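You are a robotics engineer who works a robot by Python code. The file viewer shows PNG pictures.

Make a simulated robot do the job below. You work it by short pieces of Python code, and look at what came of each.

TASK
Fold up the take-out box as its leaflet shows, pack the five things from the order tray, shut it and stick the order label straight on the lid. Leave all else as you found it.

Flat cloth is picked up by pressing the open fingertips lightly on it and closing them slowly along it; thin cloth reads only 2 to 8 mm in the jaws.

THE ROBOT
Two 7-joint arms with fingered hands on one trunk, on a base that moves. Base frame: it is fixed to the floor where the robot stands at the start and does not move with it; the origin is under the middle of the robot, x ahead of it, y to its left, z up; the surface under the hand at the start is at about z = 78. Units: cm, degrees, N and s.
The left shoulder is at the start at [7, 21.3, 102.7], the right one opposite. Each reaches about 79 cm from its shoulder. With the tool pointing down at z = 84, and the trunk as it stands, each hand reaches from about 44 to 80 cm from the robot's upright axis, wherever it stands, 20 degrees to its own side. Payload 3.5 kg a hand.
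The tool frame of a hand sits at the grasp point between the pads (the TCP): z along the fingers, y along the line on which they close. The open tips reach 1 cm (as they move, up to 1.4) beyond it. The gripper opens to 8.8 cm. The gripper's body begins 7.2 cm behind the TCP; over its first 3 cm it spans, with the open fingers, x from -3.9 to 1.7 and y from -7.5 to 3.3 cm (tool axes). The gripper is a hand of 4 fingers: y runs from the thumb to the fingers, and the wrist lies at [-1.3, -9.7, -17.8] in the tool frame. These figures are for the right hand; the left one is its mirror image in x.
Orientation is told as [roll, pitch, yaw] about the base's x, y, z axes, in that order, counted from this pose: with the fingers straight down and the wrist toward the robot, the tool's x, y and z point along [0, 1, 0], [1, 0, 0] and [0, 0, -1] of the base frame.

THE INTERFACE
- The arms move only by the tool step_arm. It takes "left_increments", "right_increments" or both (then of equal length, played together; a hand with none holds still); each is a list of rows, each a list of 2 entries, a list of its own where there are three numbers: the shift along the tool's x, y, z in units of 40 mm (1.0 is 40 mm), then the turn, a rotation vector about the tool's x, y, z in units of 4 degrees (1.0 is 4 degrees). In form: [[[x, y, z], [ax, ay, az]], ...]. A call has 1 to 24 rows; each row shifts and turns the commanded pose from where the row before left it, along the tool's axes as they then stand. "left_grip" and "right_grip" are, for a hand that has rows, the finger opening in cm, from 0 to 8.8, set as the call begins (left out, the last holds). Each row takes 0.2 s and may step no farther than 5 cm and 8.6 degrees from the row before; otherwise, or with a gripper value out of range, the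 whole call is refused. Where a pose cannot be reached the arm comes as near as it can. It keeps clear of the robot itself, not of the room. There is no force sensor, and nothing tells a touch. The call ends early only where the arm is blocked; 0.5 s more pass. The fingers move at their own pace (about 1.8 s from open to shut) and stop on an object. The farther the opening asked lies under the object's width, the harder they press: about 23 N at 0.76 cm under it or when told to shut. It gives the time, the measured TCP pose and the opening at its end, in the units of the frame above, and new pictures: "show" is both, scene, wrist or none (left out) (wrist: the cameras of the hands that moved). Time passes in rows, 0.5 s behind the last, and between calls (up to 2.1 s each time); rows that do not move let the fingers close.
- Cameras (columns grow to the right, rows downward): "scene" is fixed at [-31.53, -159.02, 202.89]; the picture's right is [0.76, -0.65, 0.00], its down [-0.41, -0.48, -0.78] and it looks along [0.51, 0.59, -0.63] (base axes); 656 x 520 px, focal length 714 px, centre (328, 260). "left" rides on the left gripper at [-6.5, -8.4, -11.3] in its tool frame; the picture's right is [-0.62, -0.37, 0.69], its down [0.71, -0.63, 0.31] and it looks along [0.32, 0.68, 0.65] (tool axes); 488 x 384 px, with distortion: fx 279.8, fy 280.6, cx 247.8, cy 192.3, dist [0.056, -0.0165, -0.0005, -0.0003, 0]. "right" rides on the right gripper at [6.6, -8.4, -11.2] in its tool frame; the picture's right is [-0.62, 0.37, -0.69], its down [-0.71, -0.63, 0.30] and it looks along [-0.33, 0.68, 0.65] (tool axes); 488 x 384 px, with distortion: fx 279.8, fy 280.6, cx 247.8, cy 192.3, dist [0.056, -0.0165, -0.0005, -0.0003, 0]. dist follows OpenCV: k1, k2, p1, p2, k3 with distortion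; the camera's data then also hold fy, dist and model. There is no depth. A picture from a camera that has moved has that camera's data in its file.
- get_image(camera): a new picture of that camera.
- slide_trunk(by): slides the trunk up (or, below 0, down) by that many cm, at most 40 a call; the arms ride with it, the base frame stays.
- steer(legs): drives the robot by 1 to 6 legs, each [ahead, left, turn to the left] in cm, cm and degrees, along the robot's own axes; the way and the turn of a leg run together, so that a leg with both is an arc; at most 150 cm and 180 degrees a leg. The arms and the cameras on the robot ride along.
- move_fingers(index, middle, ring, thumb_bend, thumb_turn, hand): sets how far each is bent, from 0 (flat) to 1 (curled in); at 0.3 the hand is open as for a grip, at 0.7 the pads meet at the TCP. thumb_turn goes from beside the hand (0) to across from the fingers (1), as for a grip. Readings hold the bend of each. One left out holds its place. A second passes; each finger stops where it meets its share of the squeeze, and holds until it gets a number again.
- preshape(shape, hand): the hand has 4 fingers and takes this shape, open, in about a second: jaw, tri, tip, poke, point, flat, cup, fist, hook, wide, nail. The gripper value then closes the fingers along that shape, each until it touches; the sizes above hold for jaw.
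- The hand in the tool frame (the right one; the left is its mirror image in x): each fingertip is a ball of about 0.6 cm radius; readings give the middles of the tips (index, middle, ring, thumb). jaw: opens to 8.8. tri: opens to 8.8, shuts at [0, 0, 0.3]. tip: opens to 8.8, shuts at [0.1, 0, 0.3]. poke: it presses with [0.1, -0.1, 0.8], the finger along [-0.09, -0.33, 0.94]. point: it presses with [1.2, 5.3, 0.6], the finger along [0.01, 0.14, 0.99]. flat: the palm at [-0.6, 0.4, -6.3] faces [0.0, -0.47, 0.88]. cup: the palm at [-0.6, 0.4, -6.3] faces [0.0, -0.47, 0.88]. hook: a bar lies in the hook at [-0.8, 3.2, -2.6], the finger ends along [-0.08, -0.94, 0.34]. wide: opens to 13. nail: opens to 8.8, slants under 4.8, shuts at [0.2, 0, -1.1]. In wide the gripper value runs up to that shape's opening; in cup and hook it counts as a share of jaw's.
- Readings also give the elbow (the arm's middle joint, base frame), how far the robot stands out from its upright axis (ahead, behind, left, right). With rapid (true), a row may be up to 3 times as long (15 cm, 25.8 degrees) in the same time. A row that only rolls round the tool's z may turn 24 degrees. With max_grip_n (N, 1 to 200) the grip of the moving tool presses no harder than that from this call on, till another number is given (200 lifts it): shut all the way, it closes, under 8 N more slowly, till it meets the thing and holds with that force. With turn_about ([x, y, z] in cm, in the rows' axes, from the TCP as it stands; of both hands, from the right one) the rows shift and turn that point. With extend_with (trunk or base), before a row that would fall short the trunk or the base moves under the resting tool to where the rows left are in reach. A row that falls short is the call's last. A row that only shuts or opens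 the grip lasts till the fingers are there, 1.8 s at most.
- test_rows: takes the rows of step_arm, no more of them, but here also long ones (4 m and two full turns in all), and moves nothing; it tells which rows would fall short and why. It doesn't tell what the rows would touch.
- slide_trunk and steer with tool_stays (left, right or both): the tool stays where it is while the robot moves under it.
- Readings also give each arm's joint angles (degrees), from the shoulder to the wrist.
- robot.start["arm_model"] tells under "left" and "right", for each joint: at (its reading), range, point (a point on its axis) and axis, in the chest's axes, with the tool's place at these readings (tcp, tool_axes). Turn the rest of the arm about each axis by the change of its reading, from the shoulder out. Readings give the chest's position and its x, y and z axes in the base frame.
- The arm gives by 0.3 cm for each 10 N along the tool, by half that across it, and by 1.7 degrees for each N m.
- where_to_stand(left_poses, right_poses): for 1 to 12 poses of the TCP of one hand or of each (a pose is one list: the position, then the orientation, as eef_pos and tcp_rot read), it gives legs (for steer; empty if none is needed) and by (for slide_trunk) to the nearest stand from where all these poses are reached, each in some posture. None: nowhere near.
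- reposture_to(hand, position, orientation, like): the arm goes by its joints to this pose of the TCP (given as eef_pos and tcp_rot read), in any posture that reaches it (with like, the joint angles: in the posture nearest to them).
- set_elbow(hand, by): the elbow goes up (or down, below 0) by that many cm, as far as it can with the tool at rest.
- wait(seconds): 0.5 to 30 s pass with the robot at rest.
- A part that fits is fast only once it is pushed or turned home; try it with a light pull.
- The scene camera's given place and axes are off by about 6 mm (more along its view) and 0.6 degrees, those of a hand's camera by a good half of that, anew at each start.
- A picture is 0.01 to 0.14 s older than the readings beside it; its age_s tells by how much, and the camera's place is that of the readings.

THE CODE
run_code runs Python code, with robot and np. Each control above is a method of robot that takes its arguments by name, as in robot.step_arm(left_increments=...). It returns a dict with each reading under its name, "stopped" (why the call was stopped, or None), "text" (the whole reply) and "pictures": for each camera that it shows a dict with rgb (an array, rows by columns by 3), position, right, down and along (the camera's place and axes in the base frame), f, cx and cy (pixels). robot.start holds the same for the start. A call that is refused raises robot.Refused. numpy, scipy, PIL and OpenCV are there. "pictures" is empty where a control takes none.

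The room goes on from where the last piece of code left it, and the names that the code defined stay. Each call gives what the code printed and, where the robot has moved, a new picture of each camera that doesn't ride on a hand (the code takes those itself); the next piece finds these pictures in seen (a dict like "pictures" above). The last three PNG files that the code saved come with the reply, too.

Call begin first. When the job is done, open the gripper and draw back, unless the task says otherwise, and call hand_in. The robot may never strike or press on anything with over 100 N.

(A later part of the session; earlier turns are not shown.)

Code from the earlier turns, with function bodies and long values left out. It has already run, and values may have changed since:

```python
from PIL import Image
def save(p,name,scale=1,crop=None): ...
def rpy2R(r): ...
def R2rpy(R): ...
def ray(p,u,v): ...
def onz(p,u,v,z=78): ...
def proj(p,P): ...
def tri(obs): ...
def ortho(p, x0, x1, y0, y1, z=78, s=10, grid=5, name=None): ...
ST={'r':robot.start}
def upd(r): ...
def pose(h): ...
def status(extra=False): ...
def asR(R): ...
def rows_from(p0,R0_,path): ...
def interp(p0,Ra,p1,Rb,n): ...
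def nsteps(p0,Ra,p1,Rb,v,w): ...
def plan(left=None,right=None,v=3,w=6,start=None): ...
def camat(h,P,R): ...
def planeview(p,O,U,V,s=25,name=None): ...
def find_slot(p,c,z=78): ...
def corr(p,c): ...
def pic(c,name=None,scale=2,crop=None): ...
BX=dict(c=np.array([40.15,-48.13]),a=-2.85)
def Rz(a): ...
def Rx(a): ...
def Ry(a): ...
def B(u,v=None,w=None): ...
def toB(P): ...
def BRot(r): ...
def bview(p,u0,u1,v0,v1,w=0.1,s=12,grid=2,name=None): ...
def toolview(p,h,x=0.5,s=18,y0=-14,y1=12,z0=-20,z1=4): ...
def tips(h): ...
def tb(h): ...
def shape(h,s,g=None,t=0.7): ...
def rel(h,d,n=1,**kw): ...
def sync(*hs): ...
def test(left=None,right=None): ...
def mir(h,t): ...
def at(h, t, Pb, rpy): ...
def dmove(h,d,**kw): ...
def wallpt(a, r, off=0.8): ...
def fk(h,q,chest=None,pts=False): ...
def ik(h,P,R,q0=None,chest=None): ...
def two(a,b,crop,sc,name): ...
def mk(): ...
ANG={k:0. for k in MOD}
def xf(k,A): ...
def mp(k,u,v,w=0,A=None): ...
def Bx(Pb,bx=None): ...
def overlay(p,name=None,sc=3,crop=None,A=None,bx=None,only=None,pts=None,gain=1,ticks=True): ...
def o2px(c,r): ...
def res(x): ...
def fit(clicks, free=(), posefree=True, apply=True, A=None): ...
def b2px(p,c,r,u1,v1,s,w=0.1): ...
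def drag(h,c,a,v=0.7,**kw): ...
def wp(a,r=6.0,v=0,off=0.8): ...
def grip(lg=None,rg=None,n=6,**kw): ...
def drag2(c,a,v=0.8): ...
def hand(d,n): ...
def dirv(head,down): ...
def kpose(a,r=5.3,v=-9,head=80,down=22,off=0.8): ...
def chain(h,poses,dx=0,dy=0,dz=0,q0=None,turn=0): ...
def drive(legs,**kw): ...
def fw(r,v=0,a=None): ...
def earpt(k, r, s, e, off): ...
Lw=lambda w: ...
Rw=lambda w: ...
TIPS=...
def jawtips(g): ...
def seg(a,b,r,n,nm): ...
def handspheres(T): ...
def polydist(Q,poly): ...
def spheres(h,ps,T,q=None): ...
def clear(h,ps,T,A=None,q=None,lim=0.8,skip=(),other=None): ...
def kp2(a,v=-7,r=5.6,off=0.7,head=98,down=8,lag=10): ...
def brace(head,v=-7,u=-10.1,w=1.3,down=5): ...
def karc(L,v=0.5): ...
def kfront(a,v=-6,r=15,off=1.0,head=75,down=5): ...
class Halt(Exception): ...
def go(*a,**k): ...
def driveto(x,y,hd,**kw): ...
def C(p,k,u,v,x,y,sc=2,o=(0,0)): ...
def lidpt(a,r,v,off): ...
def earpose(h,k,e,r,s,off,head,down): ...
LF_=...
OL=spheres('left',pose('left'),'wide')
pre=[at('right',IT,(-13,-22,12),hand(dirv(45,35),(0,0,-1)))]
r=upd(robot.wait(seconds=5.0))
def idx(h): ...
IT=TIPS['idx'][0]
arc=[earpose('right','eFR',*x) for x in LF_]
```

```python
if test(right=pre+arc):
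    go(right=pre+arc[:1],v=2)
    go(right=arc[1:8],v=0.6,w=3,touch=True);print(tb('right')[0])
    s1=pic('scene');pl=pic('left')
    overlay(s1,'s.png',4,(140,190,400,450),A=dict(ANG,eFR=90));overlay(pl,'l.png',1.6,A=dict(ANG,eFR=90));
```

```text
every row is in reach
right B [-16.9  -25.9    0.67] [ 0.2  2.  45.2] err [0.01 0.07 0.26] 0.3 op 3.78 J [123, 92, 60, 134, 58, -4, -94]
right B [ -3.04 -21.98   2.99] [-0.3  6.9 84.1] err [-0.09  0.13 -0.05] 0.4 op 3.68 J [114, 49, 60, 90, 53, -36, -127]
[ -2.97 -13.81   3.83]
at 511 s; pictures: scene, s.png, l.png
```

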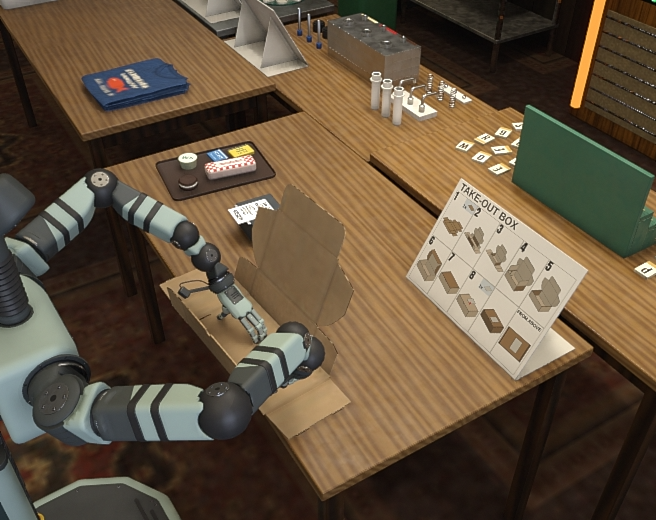

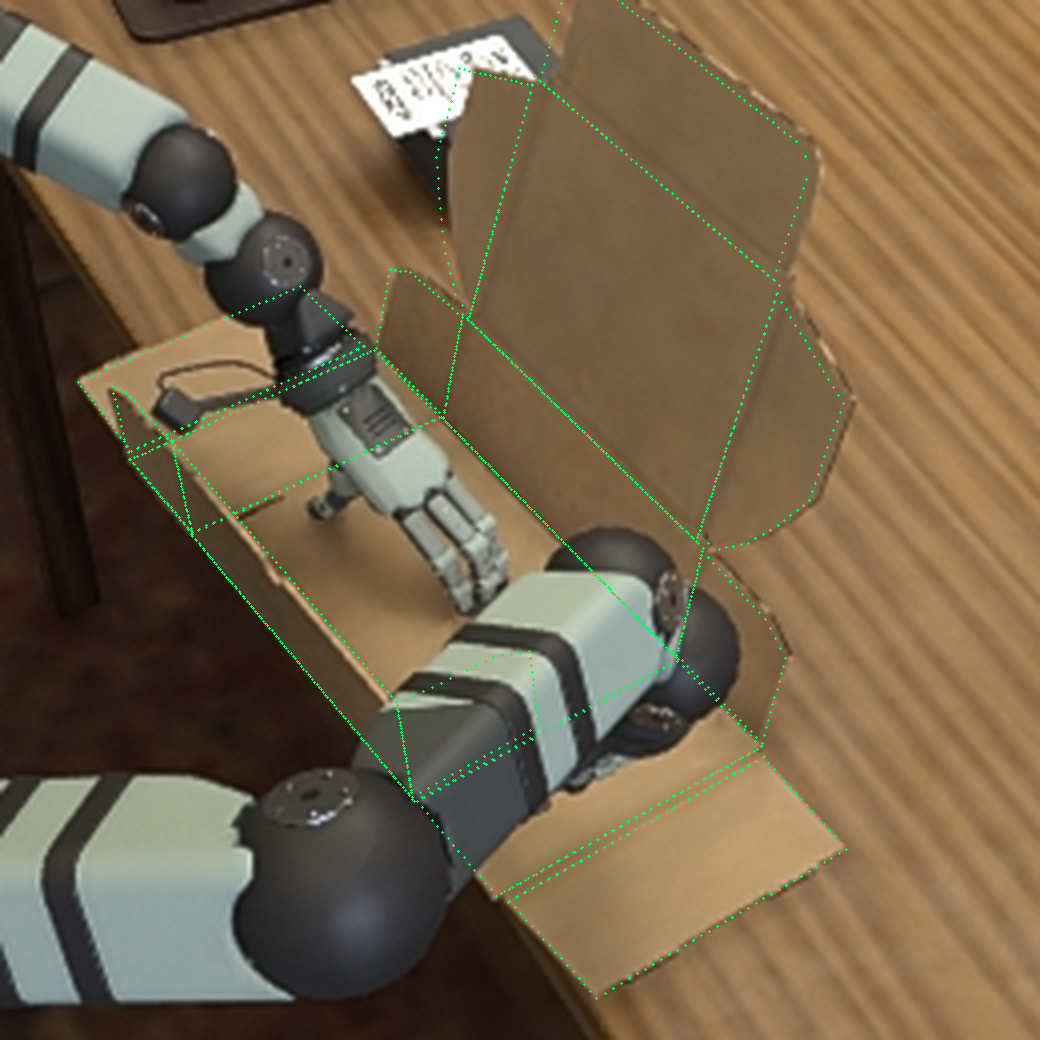

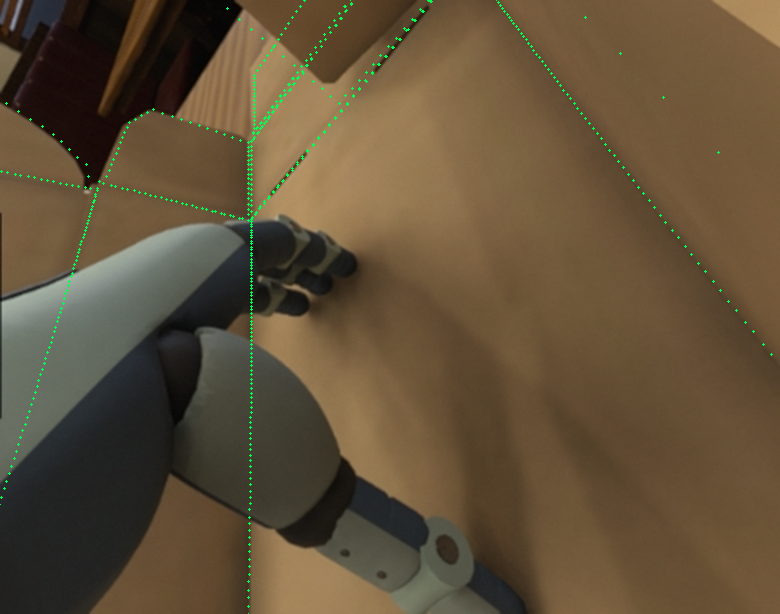

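```python
arc2=[earpose('right','eFR',*x) for x in [(105,3.3,6.3,0.7,90,40),(120,3,6.3,0.7,94,42),(132,2.8,6.3,0.7,97,43),(142,2.6,6.3,0.7,99,44)]]
go(right=arc2,v=0.6,w=3,touch=True);print(tb('right')[0]);p1=pic('left')
go(right=arc2[::-1][1:]+[arc[7],arc[5]],v=1,w=4)
go(right=at('right',IT,(-2,-19,12),hand(dirv(50,40),(0,0,-1))),v=2)
pr=pic('right');s=pic('scene')
overlay(p1,'l.png',1.6,A=dict(ANG,eFR=140));overlay(pr,'r.png',2,A=dict(ANG,eFR=90));overlay(s,'s.png',4,(140,190,400,450),A=dict(ANG,eFR=90));
```

```text
right B [ -2.49 -16.49   2.29] [ 0.  10.7 98.9] err [ 0.03  0.13 -0.07] 0.3 op 3.56 J [114, 36, 57, 87, 53, -39, -133]
[-4.34 -8.97  2.31]
right B [ -6.   -24.92   1.92] [-0.2  5.1 70.2] err [-0.08  0.04  0.  ] 0.4 op 3.83 J [115, 62, 60, 101, 52, -26, -116]
right B [ -6.63 -25.97  11.13] [ 0.1  6.9 50.1] err [-0.05 -0.02  0.11] 0.2 op 3.83 J [126, 65, 68, 107, 65, -22, -94]
at 519 s; pictures: scene, l.png, r.png, s.png
```

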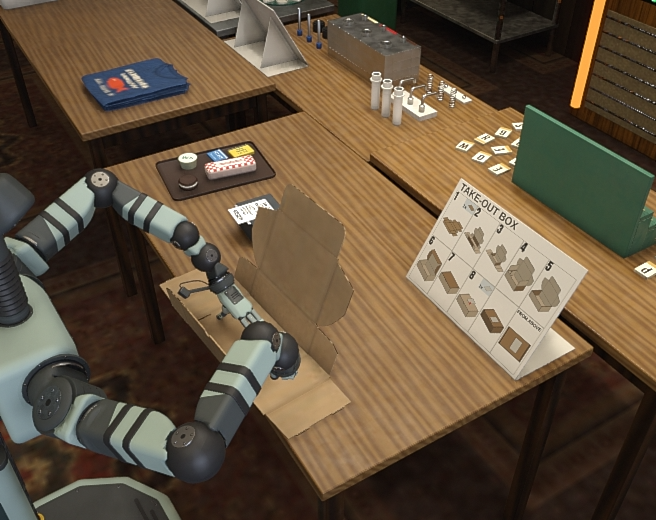

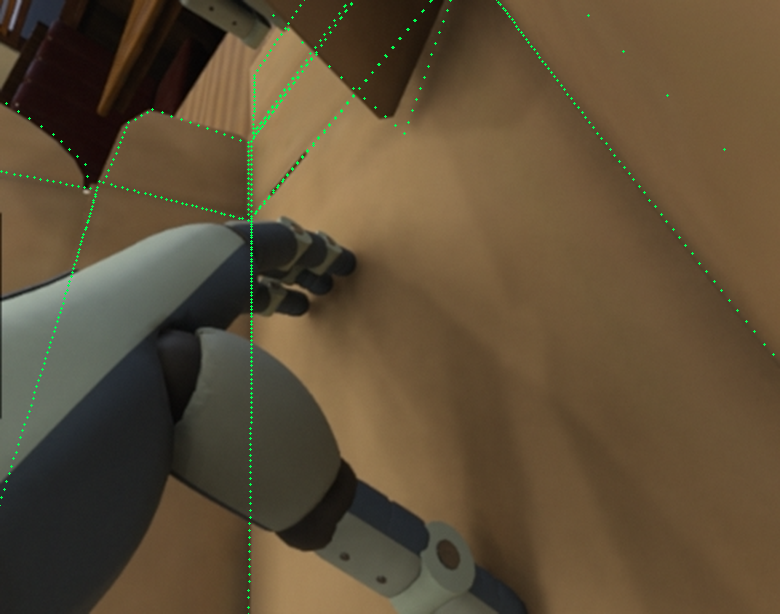

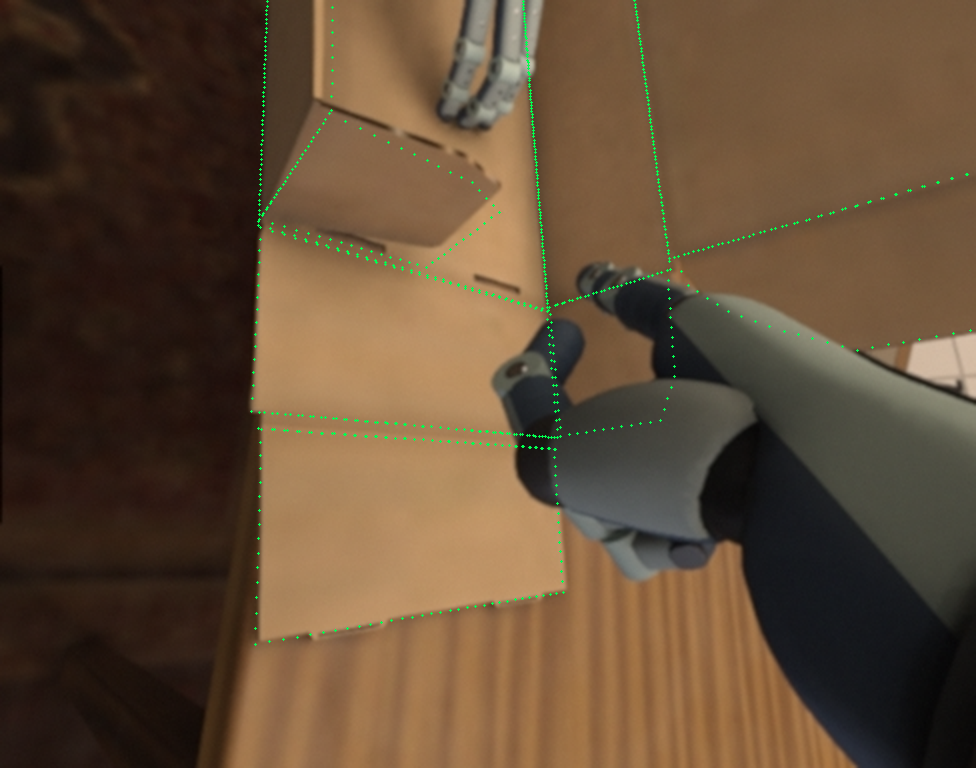

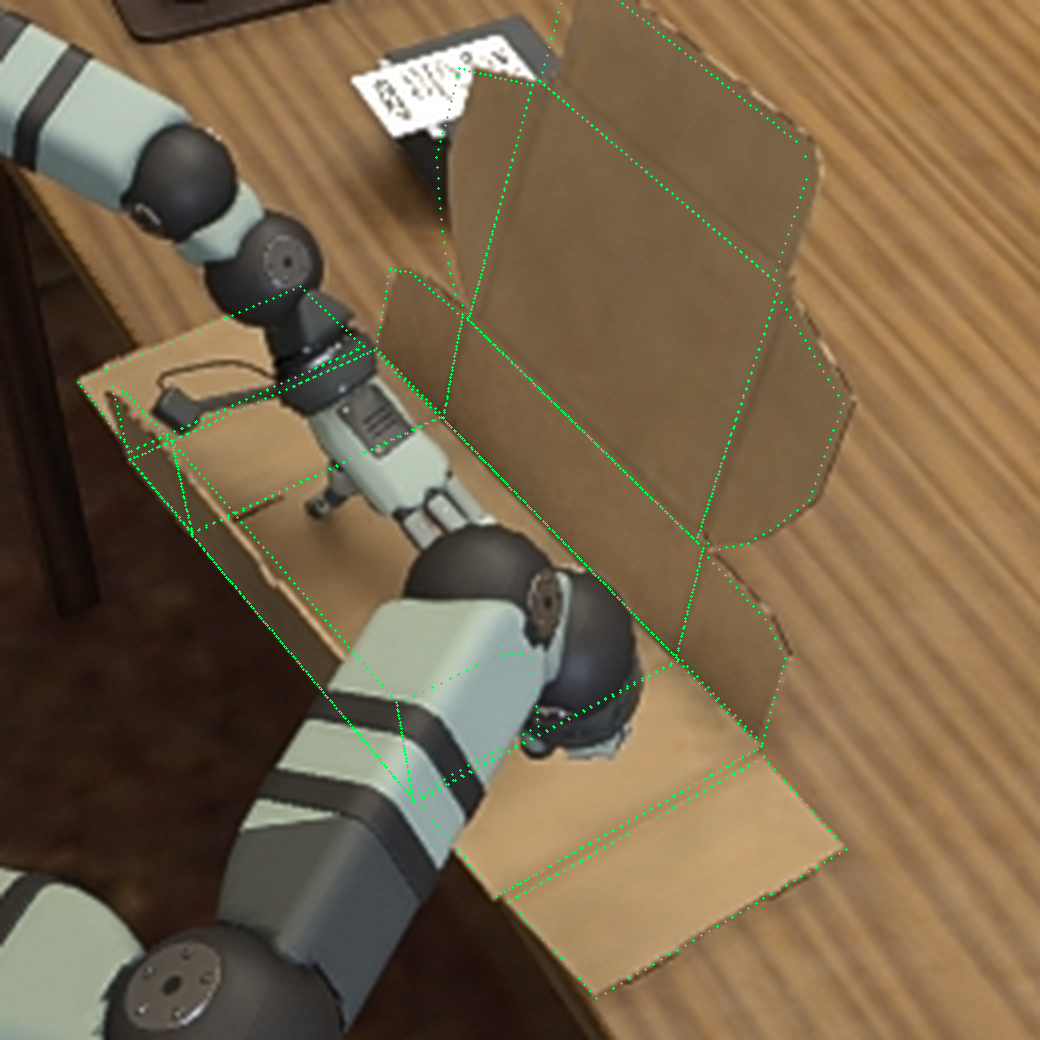

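```python
ANG.update(eFR=96,F=83,K=74,eKR=0)
LK_=[(0,2.4,11,2.2,92,33),(0,2.4,6.7,2.0,98,33),(0,2.2,6.7,0.8,98,33),(15,2.0,6.6,0.7,98,34),(30,2.0,6.6,0.7,96,35),(45,2.0,6.5,0.7,93,36),(60,2,6.4,0.7,89,37),(75,2,6.3,0.7,85,38),(90,2,6.3,0.7,80,39),(105,2,6.3,0.7,76,42),(120,2,6.3,0.7,73,44),(131,2,6.3,0.7,72,46)]
arc=[earpose('right','eKR',*x) for x in LK_]
for x,p_ in zip(LK_,arc): print(x[0],clear('right',p_,'idx',dict(eKR=max(0,x[0])),other=OL,skip=('tip0',)))
pre=[at('right',IT,(7,-26,10),hand(dirv(85,35),(0,0,-1)))]
if test(right=pre+arc):
    go(right=pre+arc[:2],v=2);print(tb('right')[0])
    overlay(pic('right'),'r.png',1.6);
```

```text
0 
0 eKR/f0:0.5
0 eKR/f0:-0.6
15 eKR/f0:-0.3
30 eKR/f0:-0
45 eKR/f0:0.1
60 eKR/f0:0.2
75 eKR/f0:0.3
90 eKR/f0:0.4
105 eKR/f0:0.4
120 eKR/f0:0.5
131 eKR/f0:0.5
right hand would fall short: row 2, 3, 4, 5, 6 (row 2: the arm is stretched; short by 9.4 cm and 7.0 degrees; another posture of the arm reaches the last pose; with extend_with the robot looks for a place from which the rows are in reach)
at 519 s; pictures: scene
```

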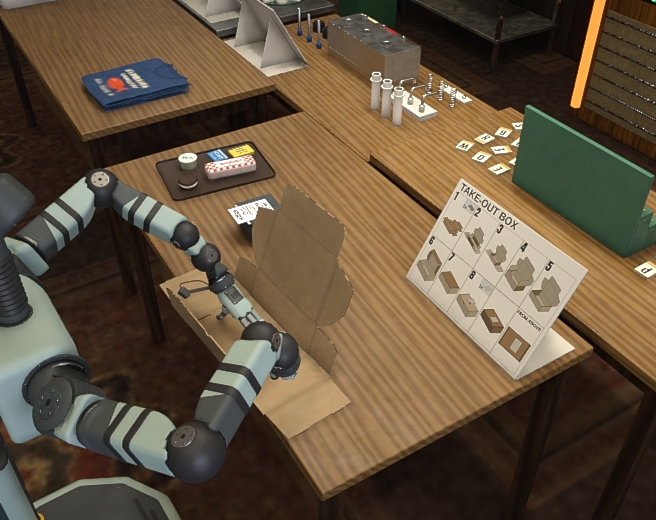

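```python
def hold(h,u,v,yaw,w=-1.0,frm=None):
    R=BRot([0,0,yaw]);pa=[(B(u,v,0.6),R)]
    if frm is not None: pa=[(B(u,v,frm),R)]+pa
    go(**{h:pa},v=2,quiet=True);go(**{h:(B(u,v,w),R)},v=0.3,touch=True)
for dx,dy,tn in((10,-4,6),(11,-8,8)):
    print(chain('right',[arc[0],arc[2],arc[6],arc[-1]],dx,dy,turn=tn),chain('left',[pose('left')],dx,dy,turn=tn))
go(left=(B(-0.5,4,2.5),BRot([0,0,-75])),right=at('right',IT,(4,-24,12),hand(dirv(65,38),(0,0,-1))),v=2)
X,Y,Hd=ST['r']['robot x, y, heading']
driveto(X+11,Y-8,Hd+8,tool_stays='both')
status()
hold('left',-0.5,4,-75)
if test(right=pre+arc):
    go(right=pre+arc[:2],v=2);print(tb('right')[0])
    overlay(pic('right'),'r.png',1.6);
```

```text
[([113, 45, 32, 62, 30, -65, -137], np.float64(0.0), 35), ([115, 42, 30, 69, 24, -63, -133], np.float64(0.0), 39), ([133, 54, 28, 100, 33, -41, -123], np.float64(0.0), 37), ([134, 48, 38, 116, 38, -20, -91], np.float64(0.0), 28)] [([111, 30, 57, 116, 25, -3, -83], np.float64(0.0), 28)]
[([115, 52, 40, 74, 40, -55, -139], np.float64(0.0), 33), ([116, 48, 38, 79, 34, -54, -135], np.float64(0.0), 37), ([129, 60, 40, 107, 41, -33, -121], np.float64(0.0), 37), ([128, 50, 49, 121, 44, -14, -85], np.float64(0.0), 23)] [([112, 35, 55, 119, 25, -5, -87], np.float64(0.0), 25)]
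left B [-0.54  4.05  2.52] [ -0.1  -0.  -75. ] err [-0.04  0.05  0.02] 0.1 op 11.96 J [112, 27, 58, 96, 28, -17, -84]
right B [  1.49 -31.91  10.72] [ 0.2  4.9 64.7] err [ 0.1  -0.05 -0.02] 0.3 op 3.83 J [122, 48, 56, 67, 63, -46, -129]
[-7.61, -55.24, 2.0] None
l [32.43, -49.54, 80.8] [0.0, 0.2, -78.8] op 11.96 J [116.5, 36.5, 58.0, 120.8, 28.7, -8.3, -83.9] el [21.12, -16.96, 112.48]
r [31.93, -85.41, 88.96] [-0.1, 4.8, 61.0] op 3.83 J [133.8, 82.9, 68.4, 117.0, 75.8, -26.7, -106.7] el [6.53, -104.1, 106.3]
t 525.8 base [-7.61, -55.24, 2.0] chest [-7.35, -54.73, 102.74] stopped None
left B [-0.43  3.81 -0.4 ] [  0.5  -1.  -74.9] err [ 0.07 -0.19  0.6 ] 1.1 op 12.1 J [112, 36, 56, 120, 25, -5, -88]
every row is in reach
right B [ 13.95 -27.69  -0.2 ] [ 0.   0.2 97.9] err [ 0.2  -0.02  0.02] 0.2 op 3.83 J [108, 48, 53, 71, 51, -52, -146]
[ 11.93 -19.77   1.87]
at 532 s; pictures: scene, r.png
```

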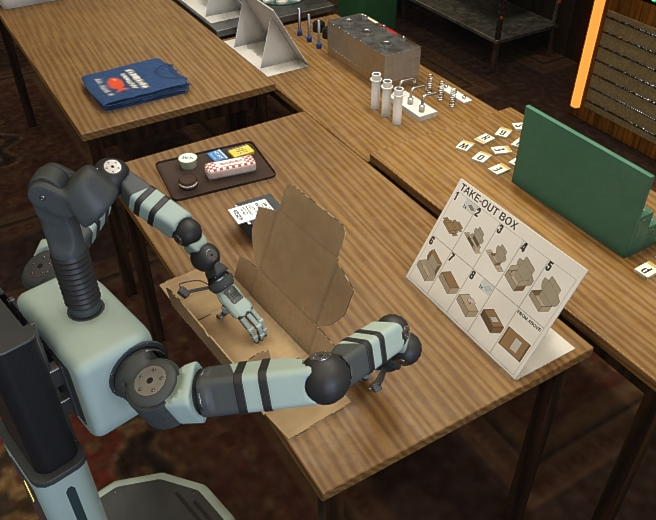

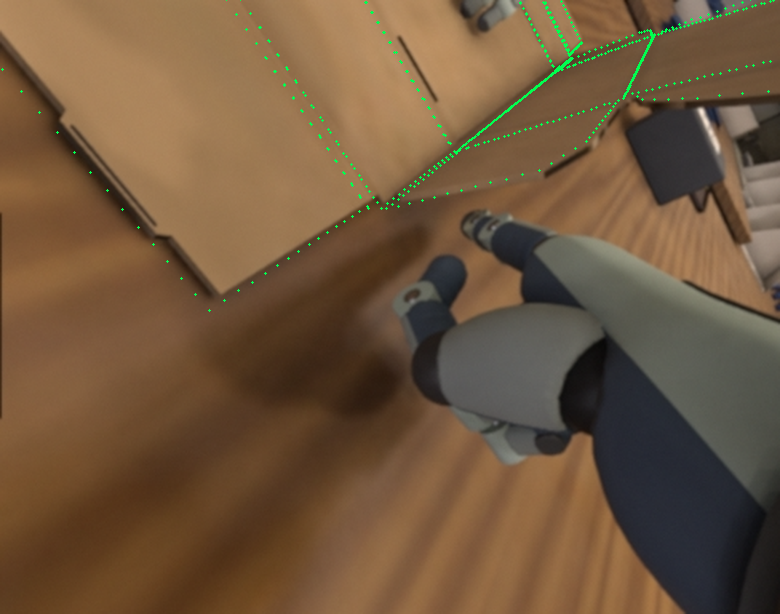

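```python
go(right=arc[2:],v=0.6,w=3,touch=True);print(tb('right')[0]);p1=pic('left')
go(right=arc[::-1][1:6],v=1,w=4)
go(right=at('right',IT,(2,-19,12),hand(dirv(50,40),(0,0,-1))),v=2)
pr=pic('right');s=pic('scene');pl=pic('left')
Image.fromarray(np.hstack([overlay(p1,None,1.6,A=dict(ANG,eKR=130)),overlay(pl,None,1.6,A=dict(ANG,eKR=90))])).save('l.png');overlay(pr,'r.png',2,A=dict(ANG,eKR=90));
```

```text
right B [  2.97 -17.77   3.17] [-0.1 12.7 72.2] err [-0.01 -0.07 -0.08] 0.4 op 3.85 J [117, 55, 67, 121, 57, -12, -88]
[ 4.72 -9.53  3.43]
right B [  5.33 -25.17   1.91] [ 0.1  4.  89.1] err [-0.15 -0.05 -0.04] 0.2 op 3.8 J [116, 65, 60, 106, 55, -30, -125]
right B [ -2.51 -25.93  10.96] [ 0.1  7.  49.7] err [ 0.06  0.02 -0.06] 0.3 op 3.8 J [137, 81, 71, 137, 74, -18, -70]
at 545 s; pictures: scene, l.png, r.png
```

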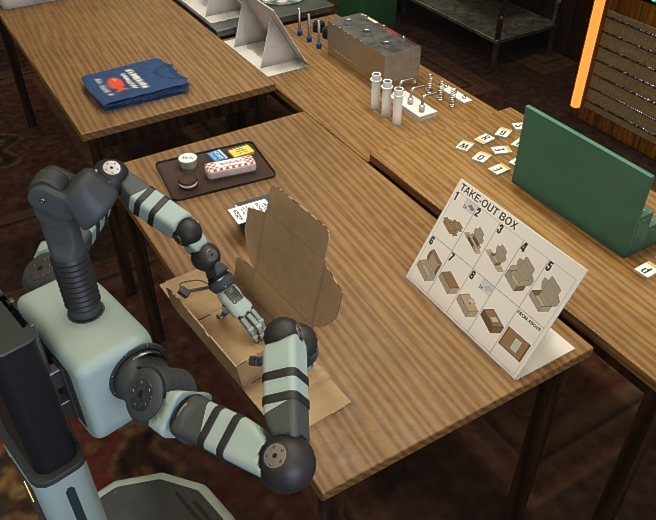

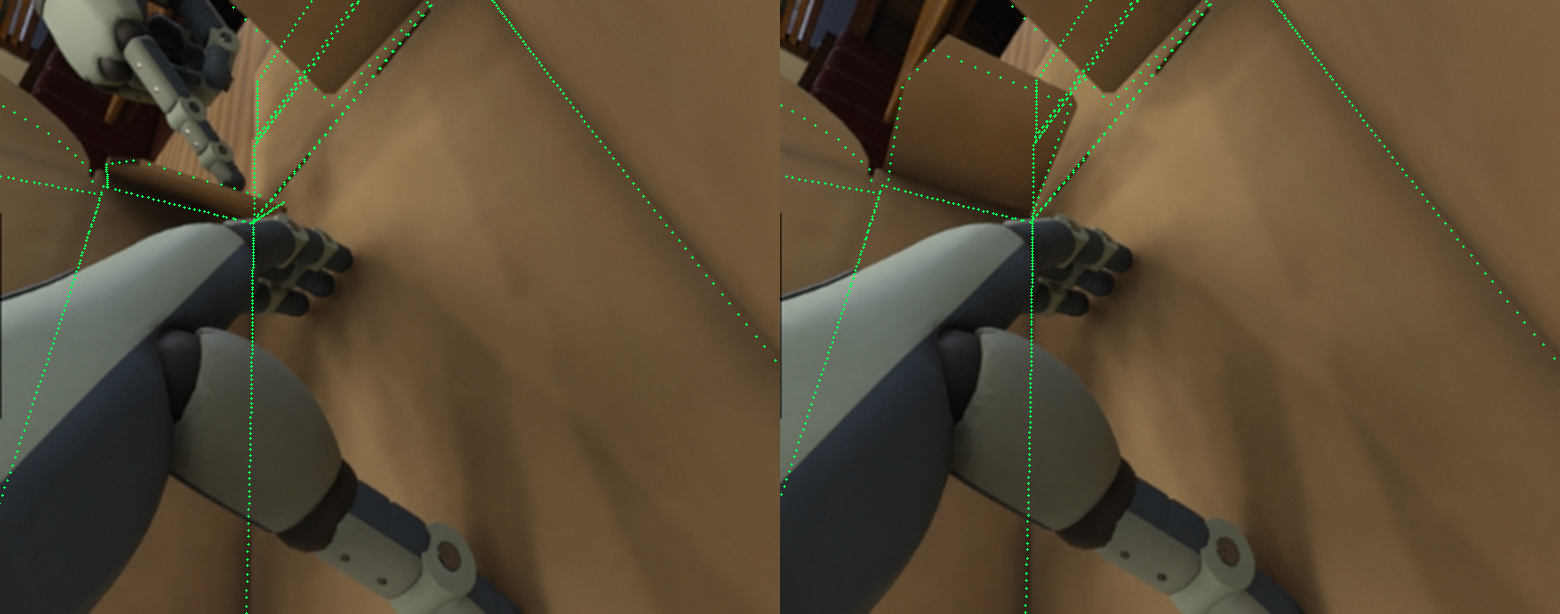

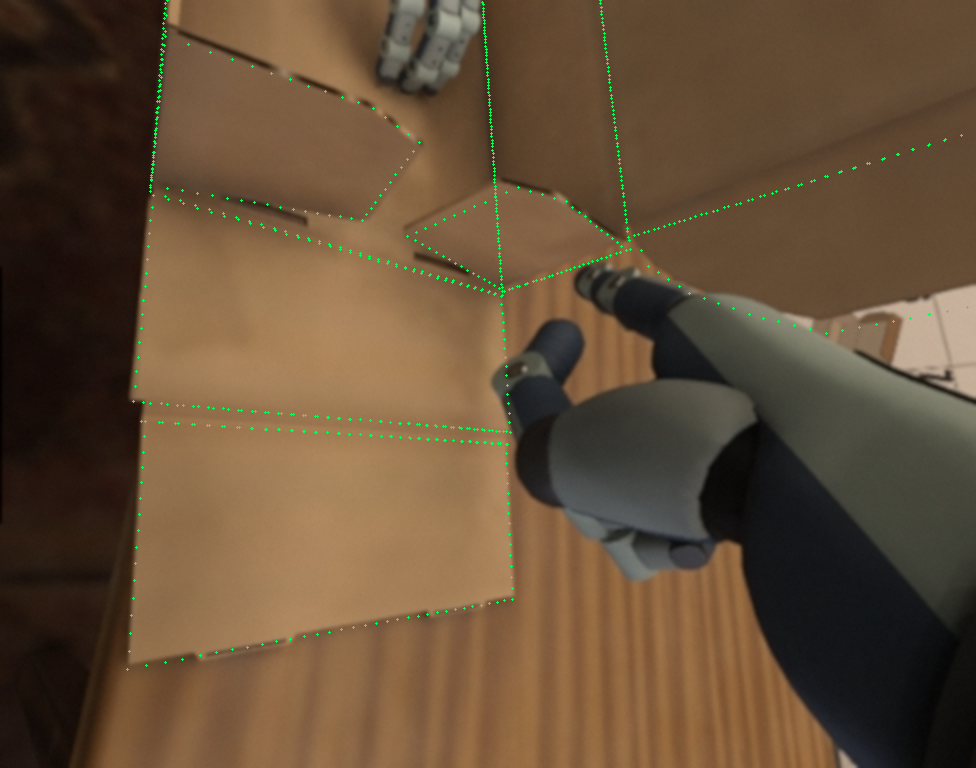

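```python
ANG.update(eKR=93,K=76)
go(left=[(B(-0.5,4,6),BRot([0,0,-75])),(B(-1,8,15),BRot([0,0,-70])),(B(0,24,18),BRot([0,0,-35]))],v=2.5)
go(right=at('right',IT,(2,-19,17),hand(dirv(50,40),(0,0,-1))),v=2)
drive([[-8,0,0]]);driveto(-17,-49,-4)
go(left=([44,-14,97],[0,0,-20]));d1=pic('left')
go(left=([46,-6,95],[0,5,-55]));d2=pic('left')
Image.fromarray(np.hstack([np.array(Image.fromarray(p['rgb']).resize((976,768),Image.LANCZOS)) for p in(d1,d2)])).save('l.png')
```

```text
left B [-0.08 24.16 17.91] [ -0.3  -0.2 -35.1] err [-0.08  0.16 -0.09] 0.4 op 11.98 J [150, 67, 57, 122, 60, -21, -68]
right B [ -2.59 -26.    16.16] [ 0.1  7.1 49.8] err [-0.01 -0.06  0.14] 0.2 op 3.8 J [143, 77, 75, 134, 78, -26, -69]
[-15.81, -55.03, 1.9] None
[-17.1, -48.93, -3.9] None
left B [ 8.52 40.43 18.71] [ -0.2  -0.1 -15.9] err [-0.01  0.13  0.01] 0.2 op 11.98 J [138, 51, 46, 72, 55, -26, -78]
STOPPED None ['left hand out of reach, approached as far as the arm can: row 6 (row 6: the arm is stretched; short by 0.5 cm and 2.0 degrees)']
left B [ 9.75 47.94 16.83] [ -0.    4.7 -48.9] err [-0.21 -0.48  0.13] 2.1 op 11.98 J [111, 34, 21, 14, 15, -88, -92]
Traceback (most recent call last):
  File "code81", line 7, in <module>
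    go(left=([46,-6,95],[0,5,-55]));d2=pic('left')
    ~~^^^^^^^^^^^^^^^^^^^^^^^^^^^^^
  File "code64", line 6, in go
    if not ST['ok']: raise Halt('move stopped')
                     ^^^^^^^^^^^^^^^^^^^^^^^^^^
Halt: move stopped
at 556 s; pictures: scene
```

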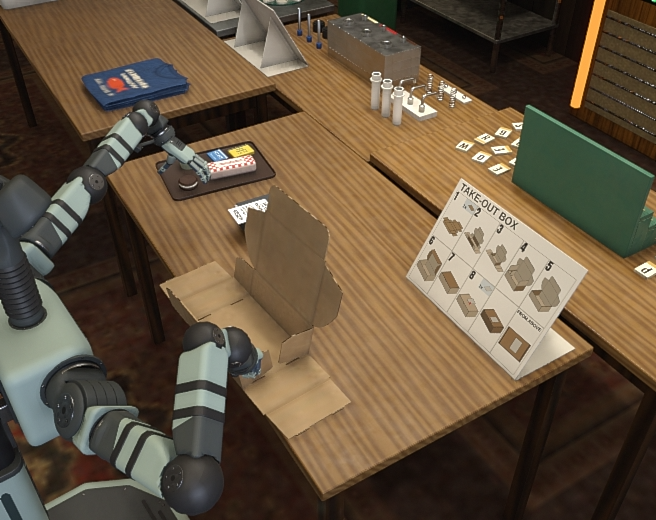

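```python
d2=pic('left')
go(left=[([42,-12,96],[0,0,-30]),([40,-12,92],[0,-5,-5])]);d3=pic('left')
def side(ps,name,sc=1.7):
    Image.fromarray(np.hstack([np.array(Image.fromarray(p['rgb']).resize((int(488*sc),int(384*sc)),Image.LANCZOS)) for p in ps])).save(name)
save(d1,'a.png',2);save(d2,'b.png',2);save(d3,'c.png',2)
```

```text
left B [ 4.48 41.93 13.64] [-0.1 -4.7 -0.8] err [ 0.09 -0.07 -0.06] 0.4 op 11.98 J [135, 70, 57, 95, 60, 1, -66]
at 559 s; pictures: scene, a.png, b.png, c.png
```

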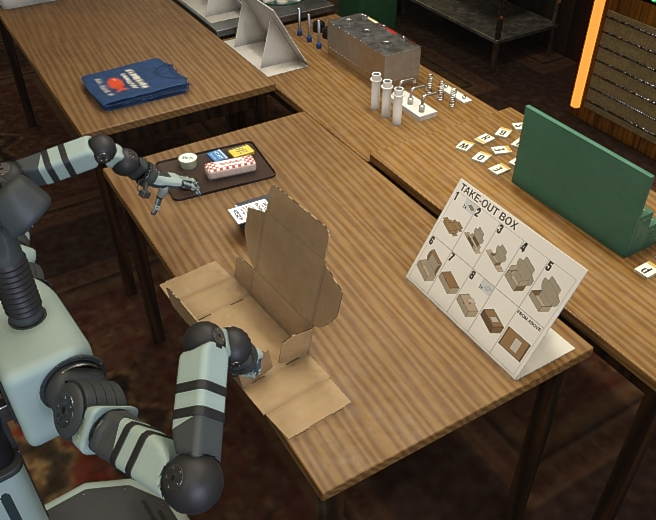

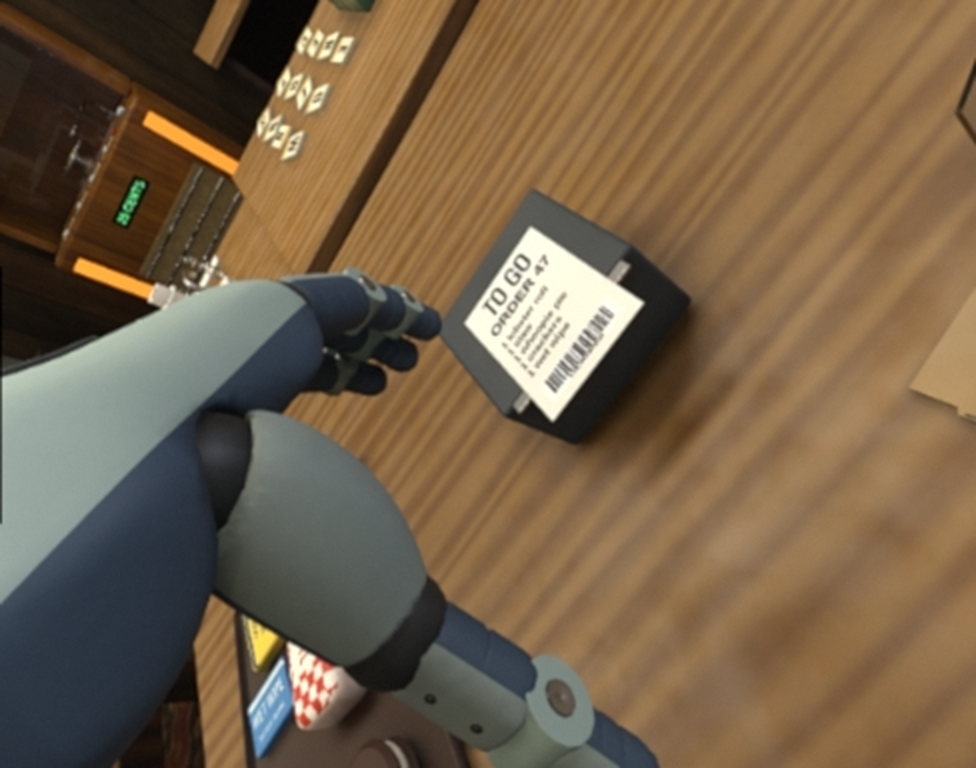

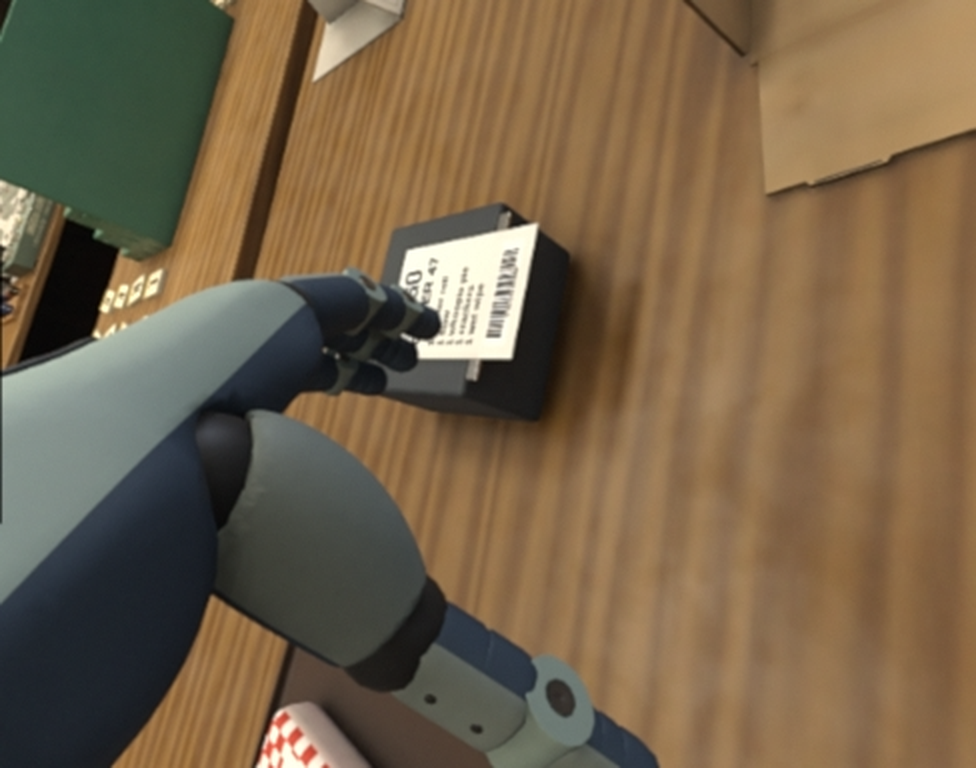

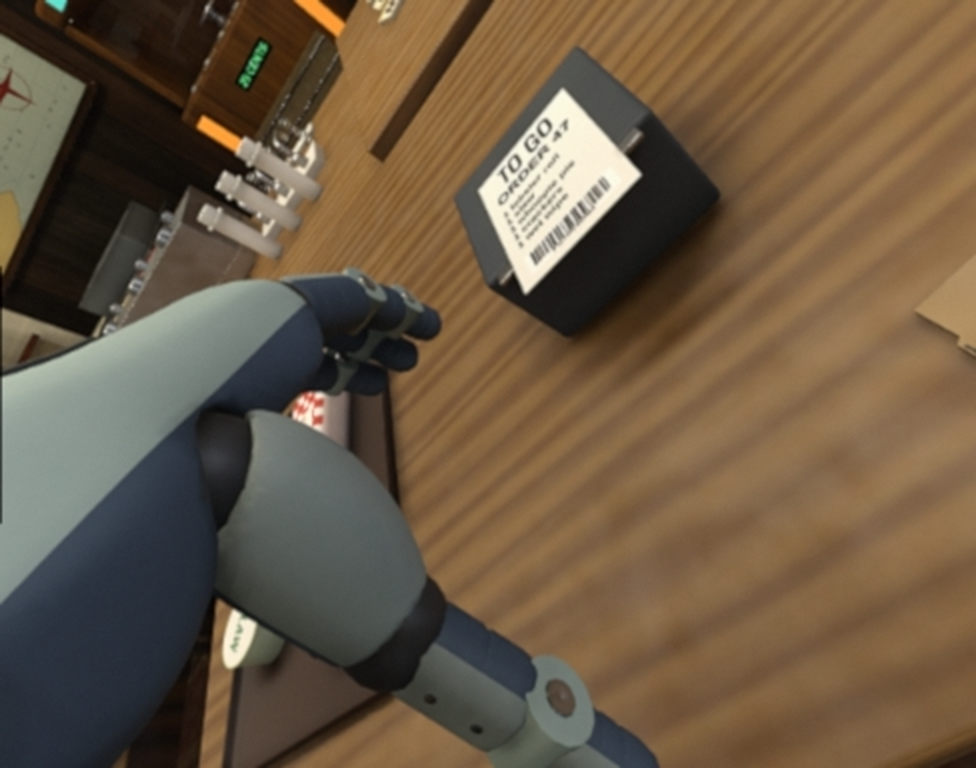

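```python
def T2(*o): 
    X,e=tri([(p,x/2,y/2) for p,x,y in o]);print(X,np.round(e,1));return X
LAB=[T2((d1,643,302),(d2,537,224),(d3,641,175)),T2((d1,554,421),(d2,512,359),(d3,526,293)),T2((d1,464,324),(d3,478,190)),T2((d1,531,227),(d2,407,249),(d3,563,88))]
DSP=[T2((d1,691,300),(d2,571,254),(d3,721,195)),T2((d1,576,443),(d2,538,420),(d3,569,337)),T2((d1,535,188),(d2,393,231),(d3,578,45))]
shape('right','wide',12.0,0)
r=idx('left')
HR=(B(-0.5,-3,-0.3),BRot([0,0,75]));print(clear('right',HR,'wide',skip=('floor','table'),lim=1.5))
OR=spheres('right',HR,'wide')
LF_=[(-4,2.2,6.6,2.2,45,35),(0,2.0,6.6,0.8,45,35),(15,2.0,6.6,0.7,50,35),(30,2.2,6.6,0.7,56,36),(45,2.4,6.5,0.7,63,37),(60,2.6,6.4,0.7,70,38),(75,2.8,6.3,0.7,77,39),(90,3,6.3,0.7,84,40),(105,3,6.3,0.7,90,40),(120,2.8,6.3,0.7,94,42),(131,2.6,6.3,0.7,97,43)]
arc=[earpose('left','eFL',*x) for x in LF_]
pre=[at('left',IT,(-13,22,12),hand(dirv(-45,35),(0,0,-1)))]
test(left=pre+arc,right=[(B(-0.5,-5,14),HR[1]),HR])
```

```text
[ 52.52 -22.26  85.62] [0.7 0.7 0.8]
[ 54.01 -14.79  85.65] [0.6 0.2 0.6]
[ 65.33 -17.11  85.69] [0.7 0.7]
[ 63.43 -24.61  85.84] [0.9 0.9 0.9]
[ 55.36 -24.97  78.22] [0.9 0.1 0.9]
[ 57.81 -13.54  78.33] [0.7 0.5 0.7]
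[ 66.07 -27.42  85.21] [1.1 0.9 0.5]
[0.16, 1.0, 1.0, 0.98, 0.87] [[-0.8, 6.43, -0.64], [0.8, -0.56, -4.83], [2.14, -0.79, -5.36], [-1.5, 2.58, -2.31]]
F/cam:1.3
left hand would fall short: row 1, 2 (row 1: joint 4 at its end (1 is at the shoulder); short by 0.6 cm and 1.0 degrees; another posture of the arm reaches the last pose; with extend_with the robot looks for a place from which the rows are in reach)
at 568 s; pictures: scene
```

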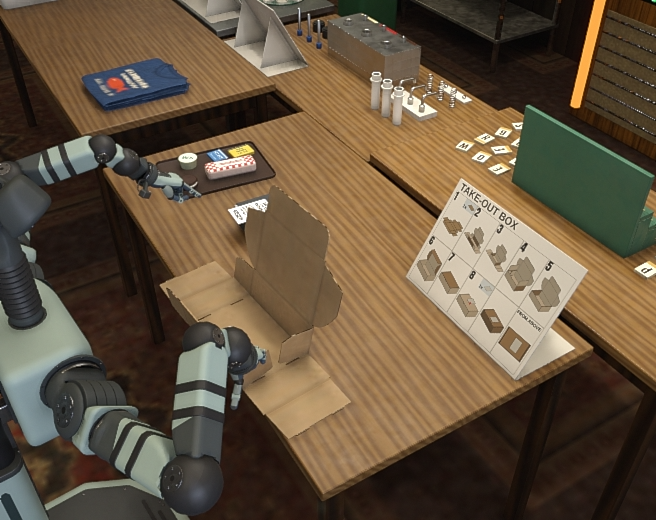

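```python
r=upd(robot.wait(seconds=3));print(r['left_fingertips'])
LF_[:4]=[(-4,2.2,6.6,2.2,55,37),(0,2.0,6.6,0.8,55,37),(15,2.0,6.6,0.7,57,37),(30,2.2,6.6,0.7,60,37)]
arc=[earpose('left','eFL',*x) for x in LF_]
pre=[at('left',IT,(-3,26,13),hand(dirv(-50,37),(0,0,-1))),at('left',IT,(-12,22,10),hand(dirv(-55,37),(0,0,-1)))]
if test(left=pre+arc,right=[(B(-0.5,-5,14),HR[1]),HR]):
    go(right=(B(-0.5,-5,14),HR[1]),left=pre[0]);hold('right',-0.5,-3,75,frm=9)
    go(left=pre[1:]+arc[:1],v=2)
    go(left=arc[1:],v=0.6,w=3,touch=True);print(tb('left')[0]);p1=pic('right')
    go(left=arc[::-1][1:6],v=1,w=4)
    go(left=at('left',IT,(-2,19,12),hand(dirv(-50,40),(0,0,-1))),v=2)
    pr=pic('right');pl=pic('left')
    Image.fromarray(np.hstack([overlay(p1,None,1.6,A=dict(ANG,eFL=130)),overlay(pr,None,1.6,A=dict(ANG,eFL=90))])).save('r.png');overlay(pl,'l.png',2,A=dict(ANG,eFL=90));
```

```text
[[-0.8, 6.43, -0.64], [0.8, -0.56, -4.83], [2.14, -0.79, -5.36], [-1.5, 2.58, -2.31]]
every row is in reach
left B [-7.49 32.87 11.51] [  0.2   3.9 -50.1] err [ 0.04 -0.03 -0.08] 0.2 op 2.86 J [141, 77, 57, 113, 68, -23, -97]
right B [-0.62 -4.91 13.96] [-0.1  0.3 75. ] err [-0.12  0.09 -0.04] 0.3 op 12.01 J [121, 36, 72, 99, 46, -28, -87]
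right B [-0.5  -3.05 -0.38] [-0.5 -0.9 74.9] err [ 0.   -0.05  0.62] 1.0 op 12.04 J [104, 33, 65, 100, 33, -12, -93]
left B [-16.02  26.69   0.36] [  0.2   3.9 -54.9] err [-0.11 -0.1  -0.09] 0.2 op 2.86 J [134, 88, 46, 138, 56, -4, -94]
left B [-2.11 17.44  2.65] [ -0.1   9.7 -96.7] err [ 0.17 -0.18 -0.02] 0.5 op 4.12 J [120, 37, 50, 97, 41, -37, -118]
[-3.99  9.32  3.4 ]
left B [-6.08 24.91  1.86] [ -0.    4.8 -69.8] err [ 0.09 -0.05 -0.09] 0.3 op 4.01 J [124, 63, 49, 113, 44, -21, -105]
left B [-6.61 25.85 10.96] [  0.3   7.1 -50. ] err [-0.04 -0.09 -0.06] 0.3 op 4.09 J [139, 64, 54, 118, 57, -20, -81]
at 594 s; pictures: scene, r.png, l.png
```

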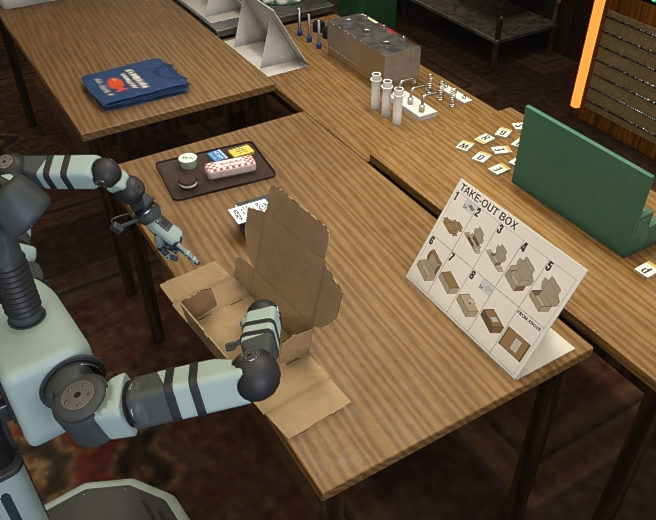

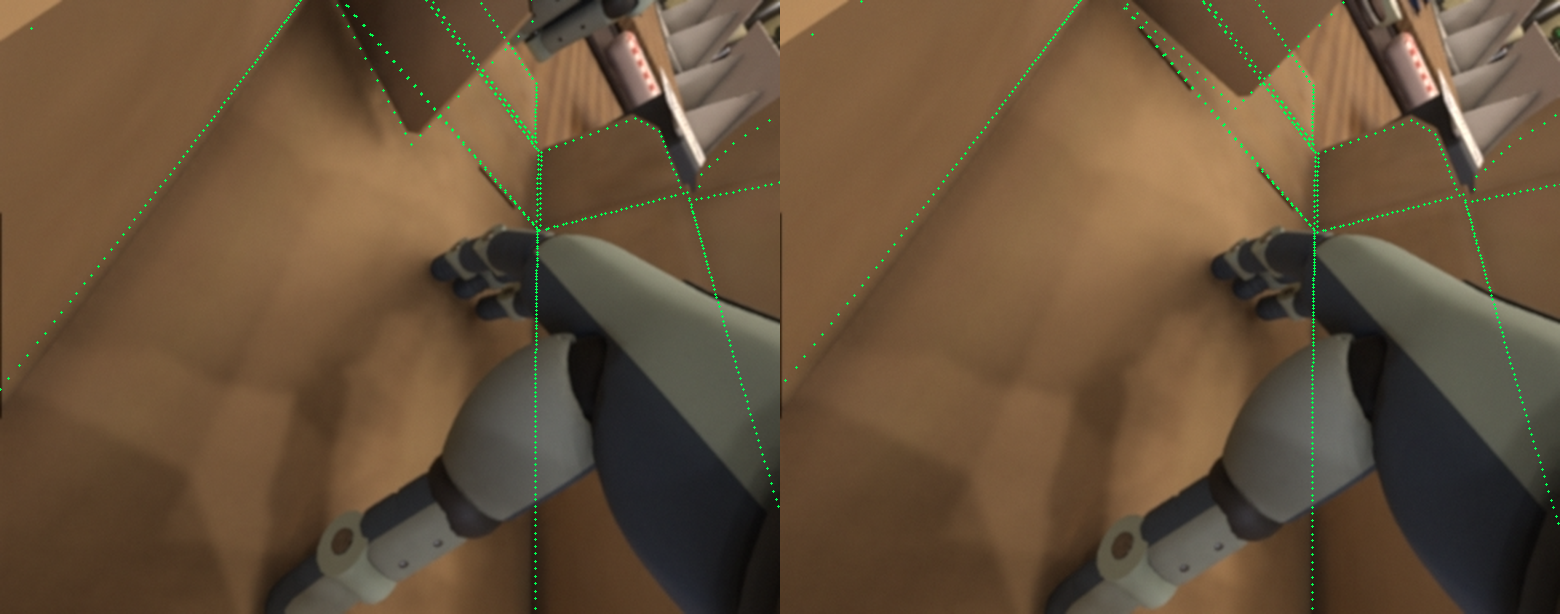

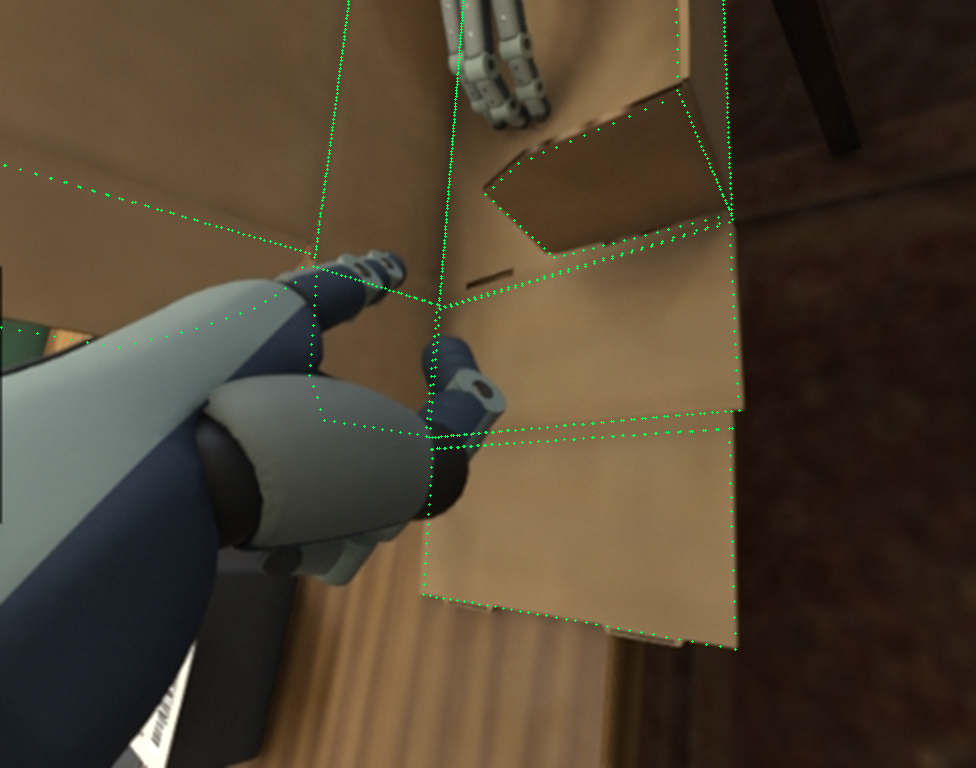

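```python
ANG.update(eFL=88,F=80)
print(ST['r']['left_fingertips'])
go(right=(B(-0.5,-3,2.5),BRot([0,0,75])),left=at('left',IT,(4,24,12),hand(dirv(-65,38),(0,0,-1))),v=2)
P=B(-40,4.5,0);driveto(P[0],P[1],BX['a']-6,tool_stays='both')
hold('right',-0.5,-3,75)
LK_[-1]=(128,2,6.3,0.7,72,46)
arc=[earpose('left','eKL',*x) for x in LK_]
pre=[at('left',IT,(7,26,10),hand(dirv(-85,35),(0,0,-1)))]
for x,p_ in zip(LK_[:4],arc): print(x[0],clear('left',p_,'idx',dict(eKL=max(0,x[0])),skip=('tip0',)),np.min(np.linalg.norm(spheres('left',p_,'idx')[0][:,None]-np.linspace(LAB[0],LAB[1],5)[None],axis=2)-spheres('left',p_,'idx')[1][:,None]).round(1))
if test(left=pre+arc):
    go(left=pre+arc[:2],v=2);print(tb('left')[0])
    overlay(pic('left'),'l.png',1.6);
```

```text
[[-0.99, 8.06, -2.13], [0.8, -0.56, -4.83], [2.14, -0.79, -5.36], [-1.5, 2.58, -2.31]]
left B [ 1.58 31.76 10.81] [ -0.3   4.9 -64.6] err [ 0.18 -0.09  0.07] 0.6 op 4.09 J [131, 54, 49, 86, 53, -40, -113]
right B [-0.42 -3.07  2.55] [-0.1 -0.1 75. ] err [ 0.08 -0.07  0.05] 0.1 op 11.98 J [107, 34, 68, 100, 37, -15, -91]
[-7.14, -46.53, -10.3] None
right B [-0.55 -2.87 -0.43] [-0.3 -0.9 74.9] err [-0.05  0.13  0.57] 1.0 op 12.14 J [105, 38, 66, 119, 34, -4, -90]
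0  0.9
0 eKL/f0:0.6 1.8
0 eKL/f0:-0.5 2.5
15 eKL/f0:-0.2 4.0
every row is in reach
left B [13.49 27.62  0.14] [ -0.1   0.  -98. ] err [-0.2  -0.04  0.27] 0.1 op 4.09 J [114, 47, 44, 76, 41, -53, -138]
[11.4  19.78  2.27]
at 605 s; pictures: scene, l.png
```

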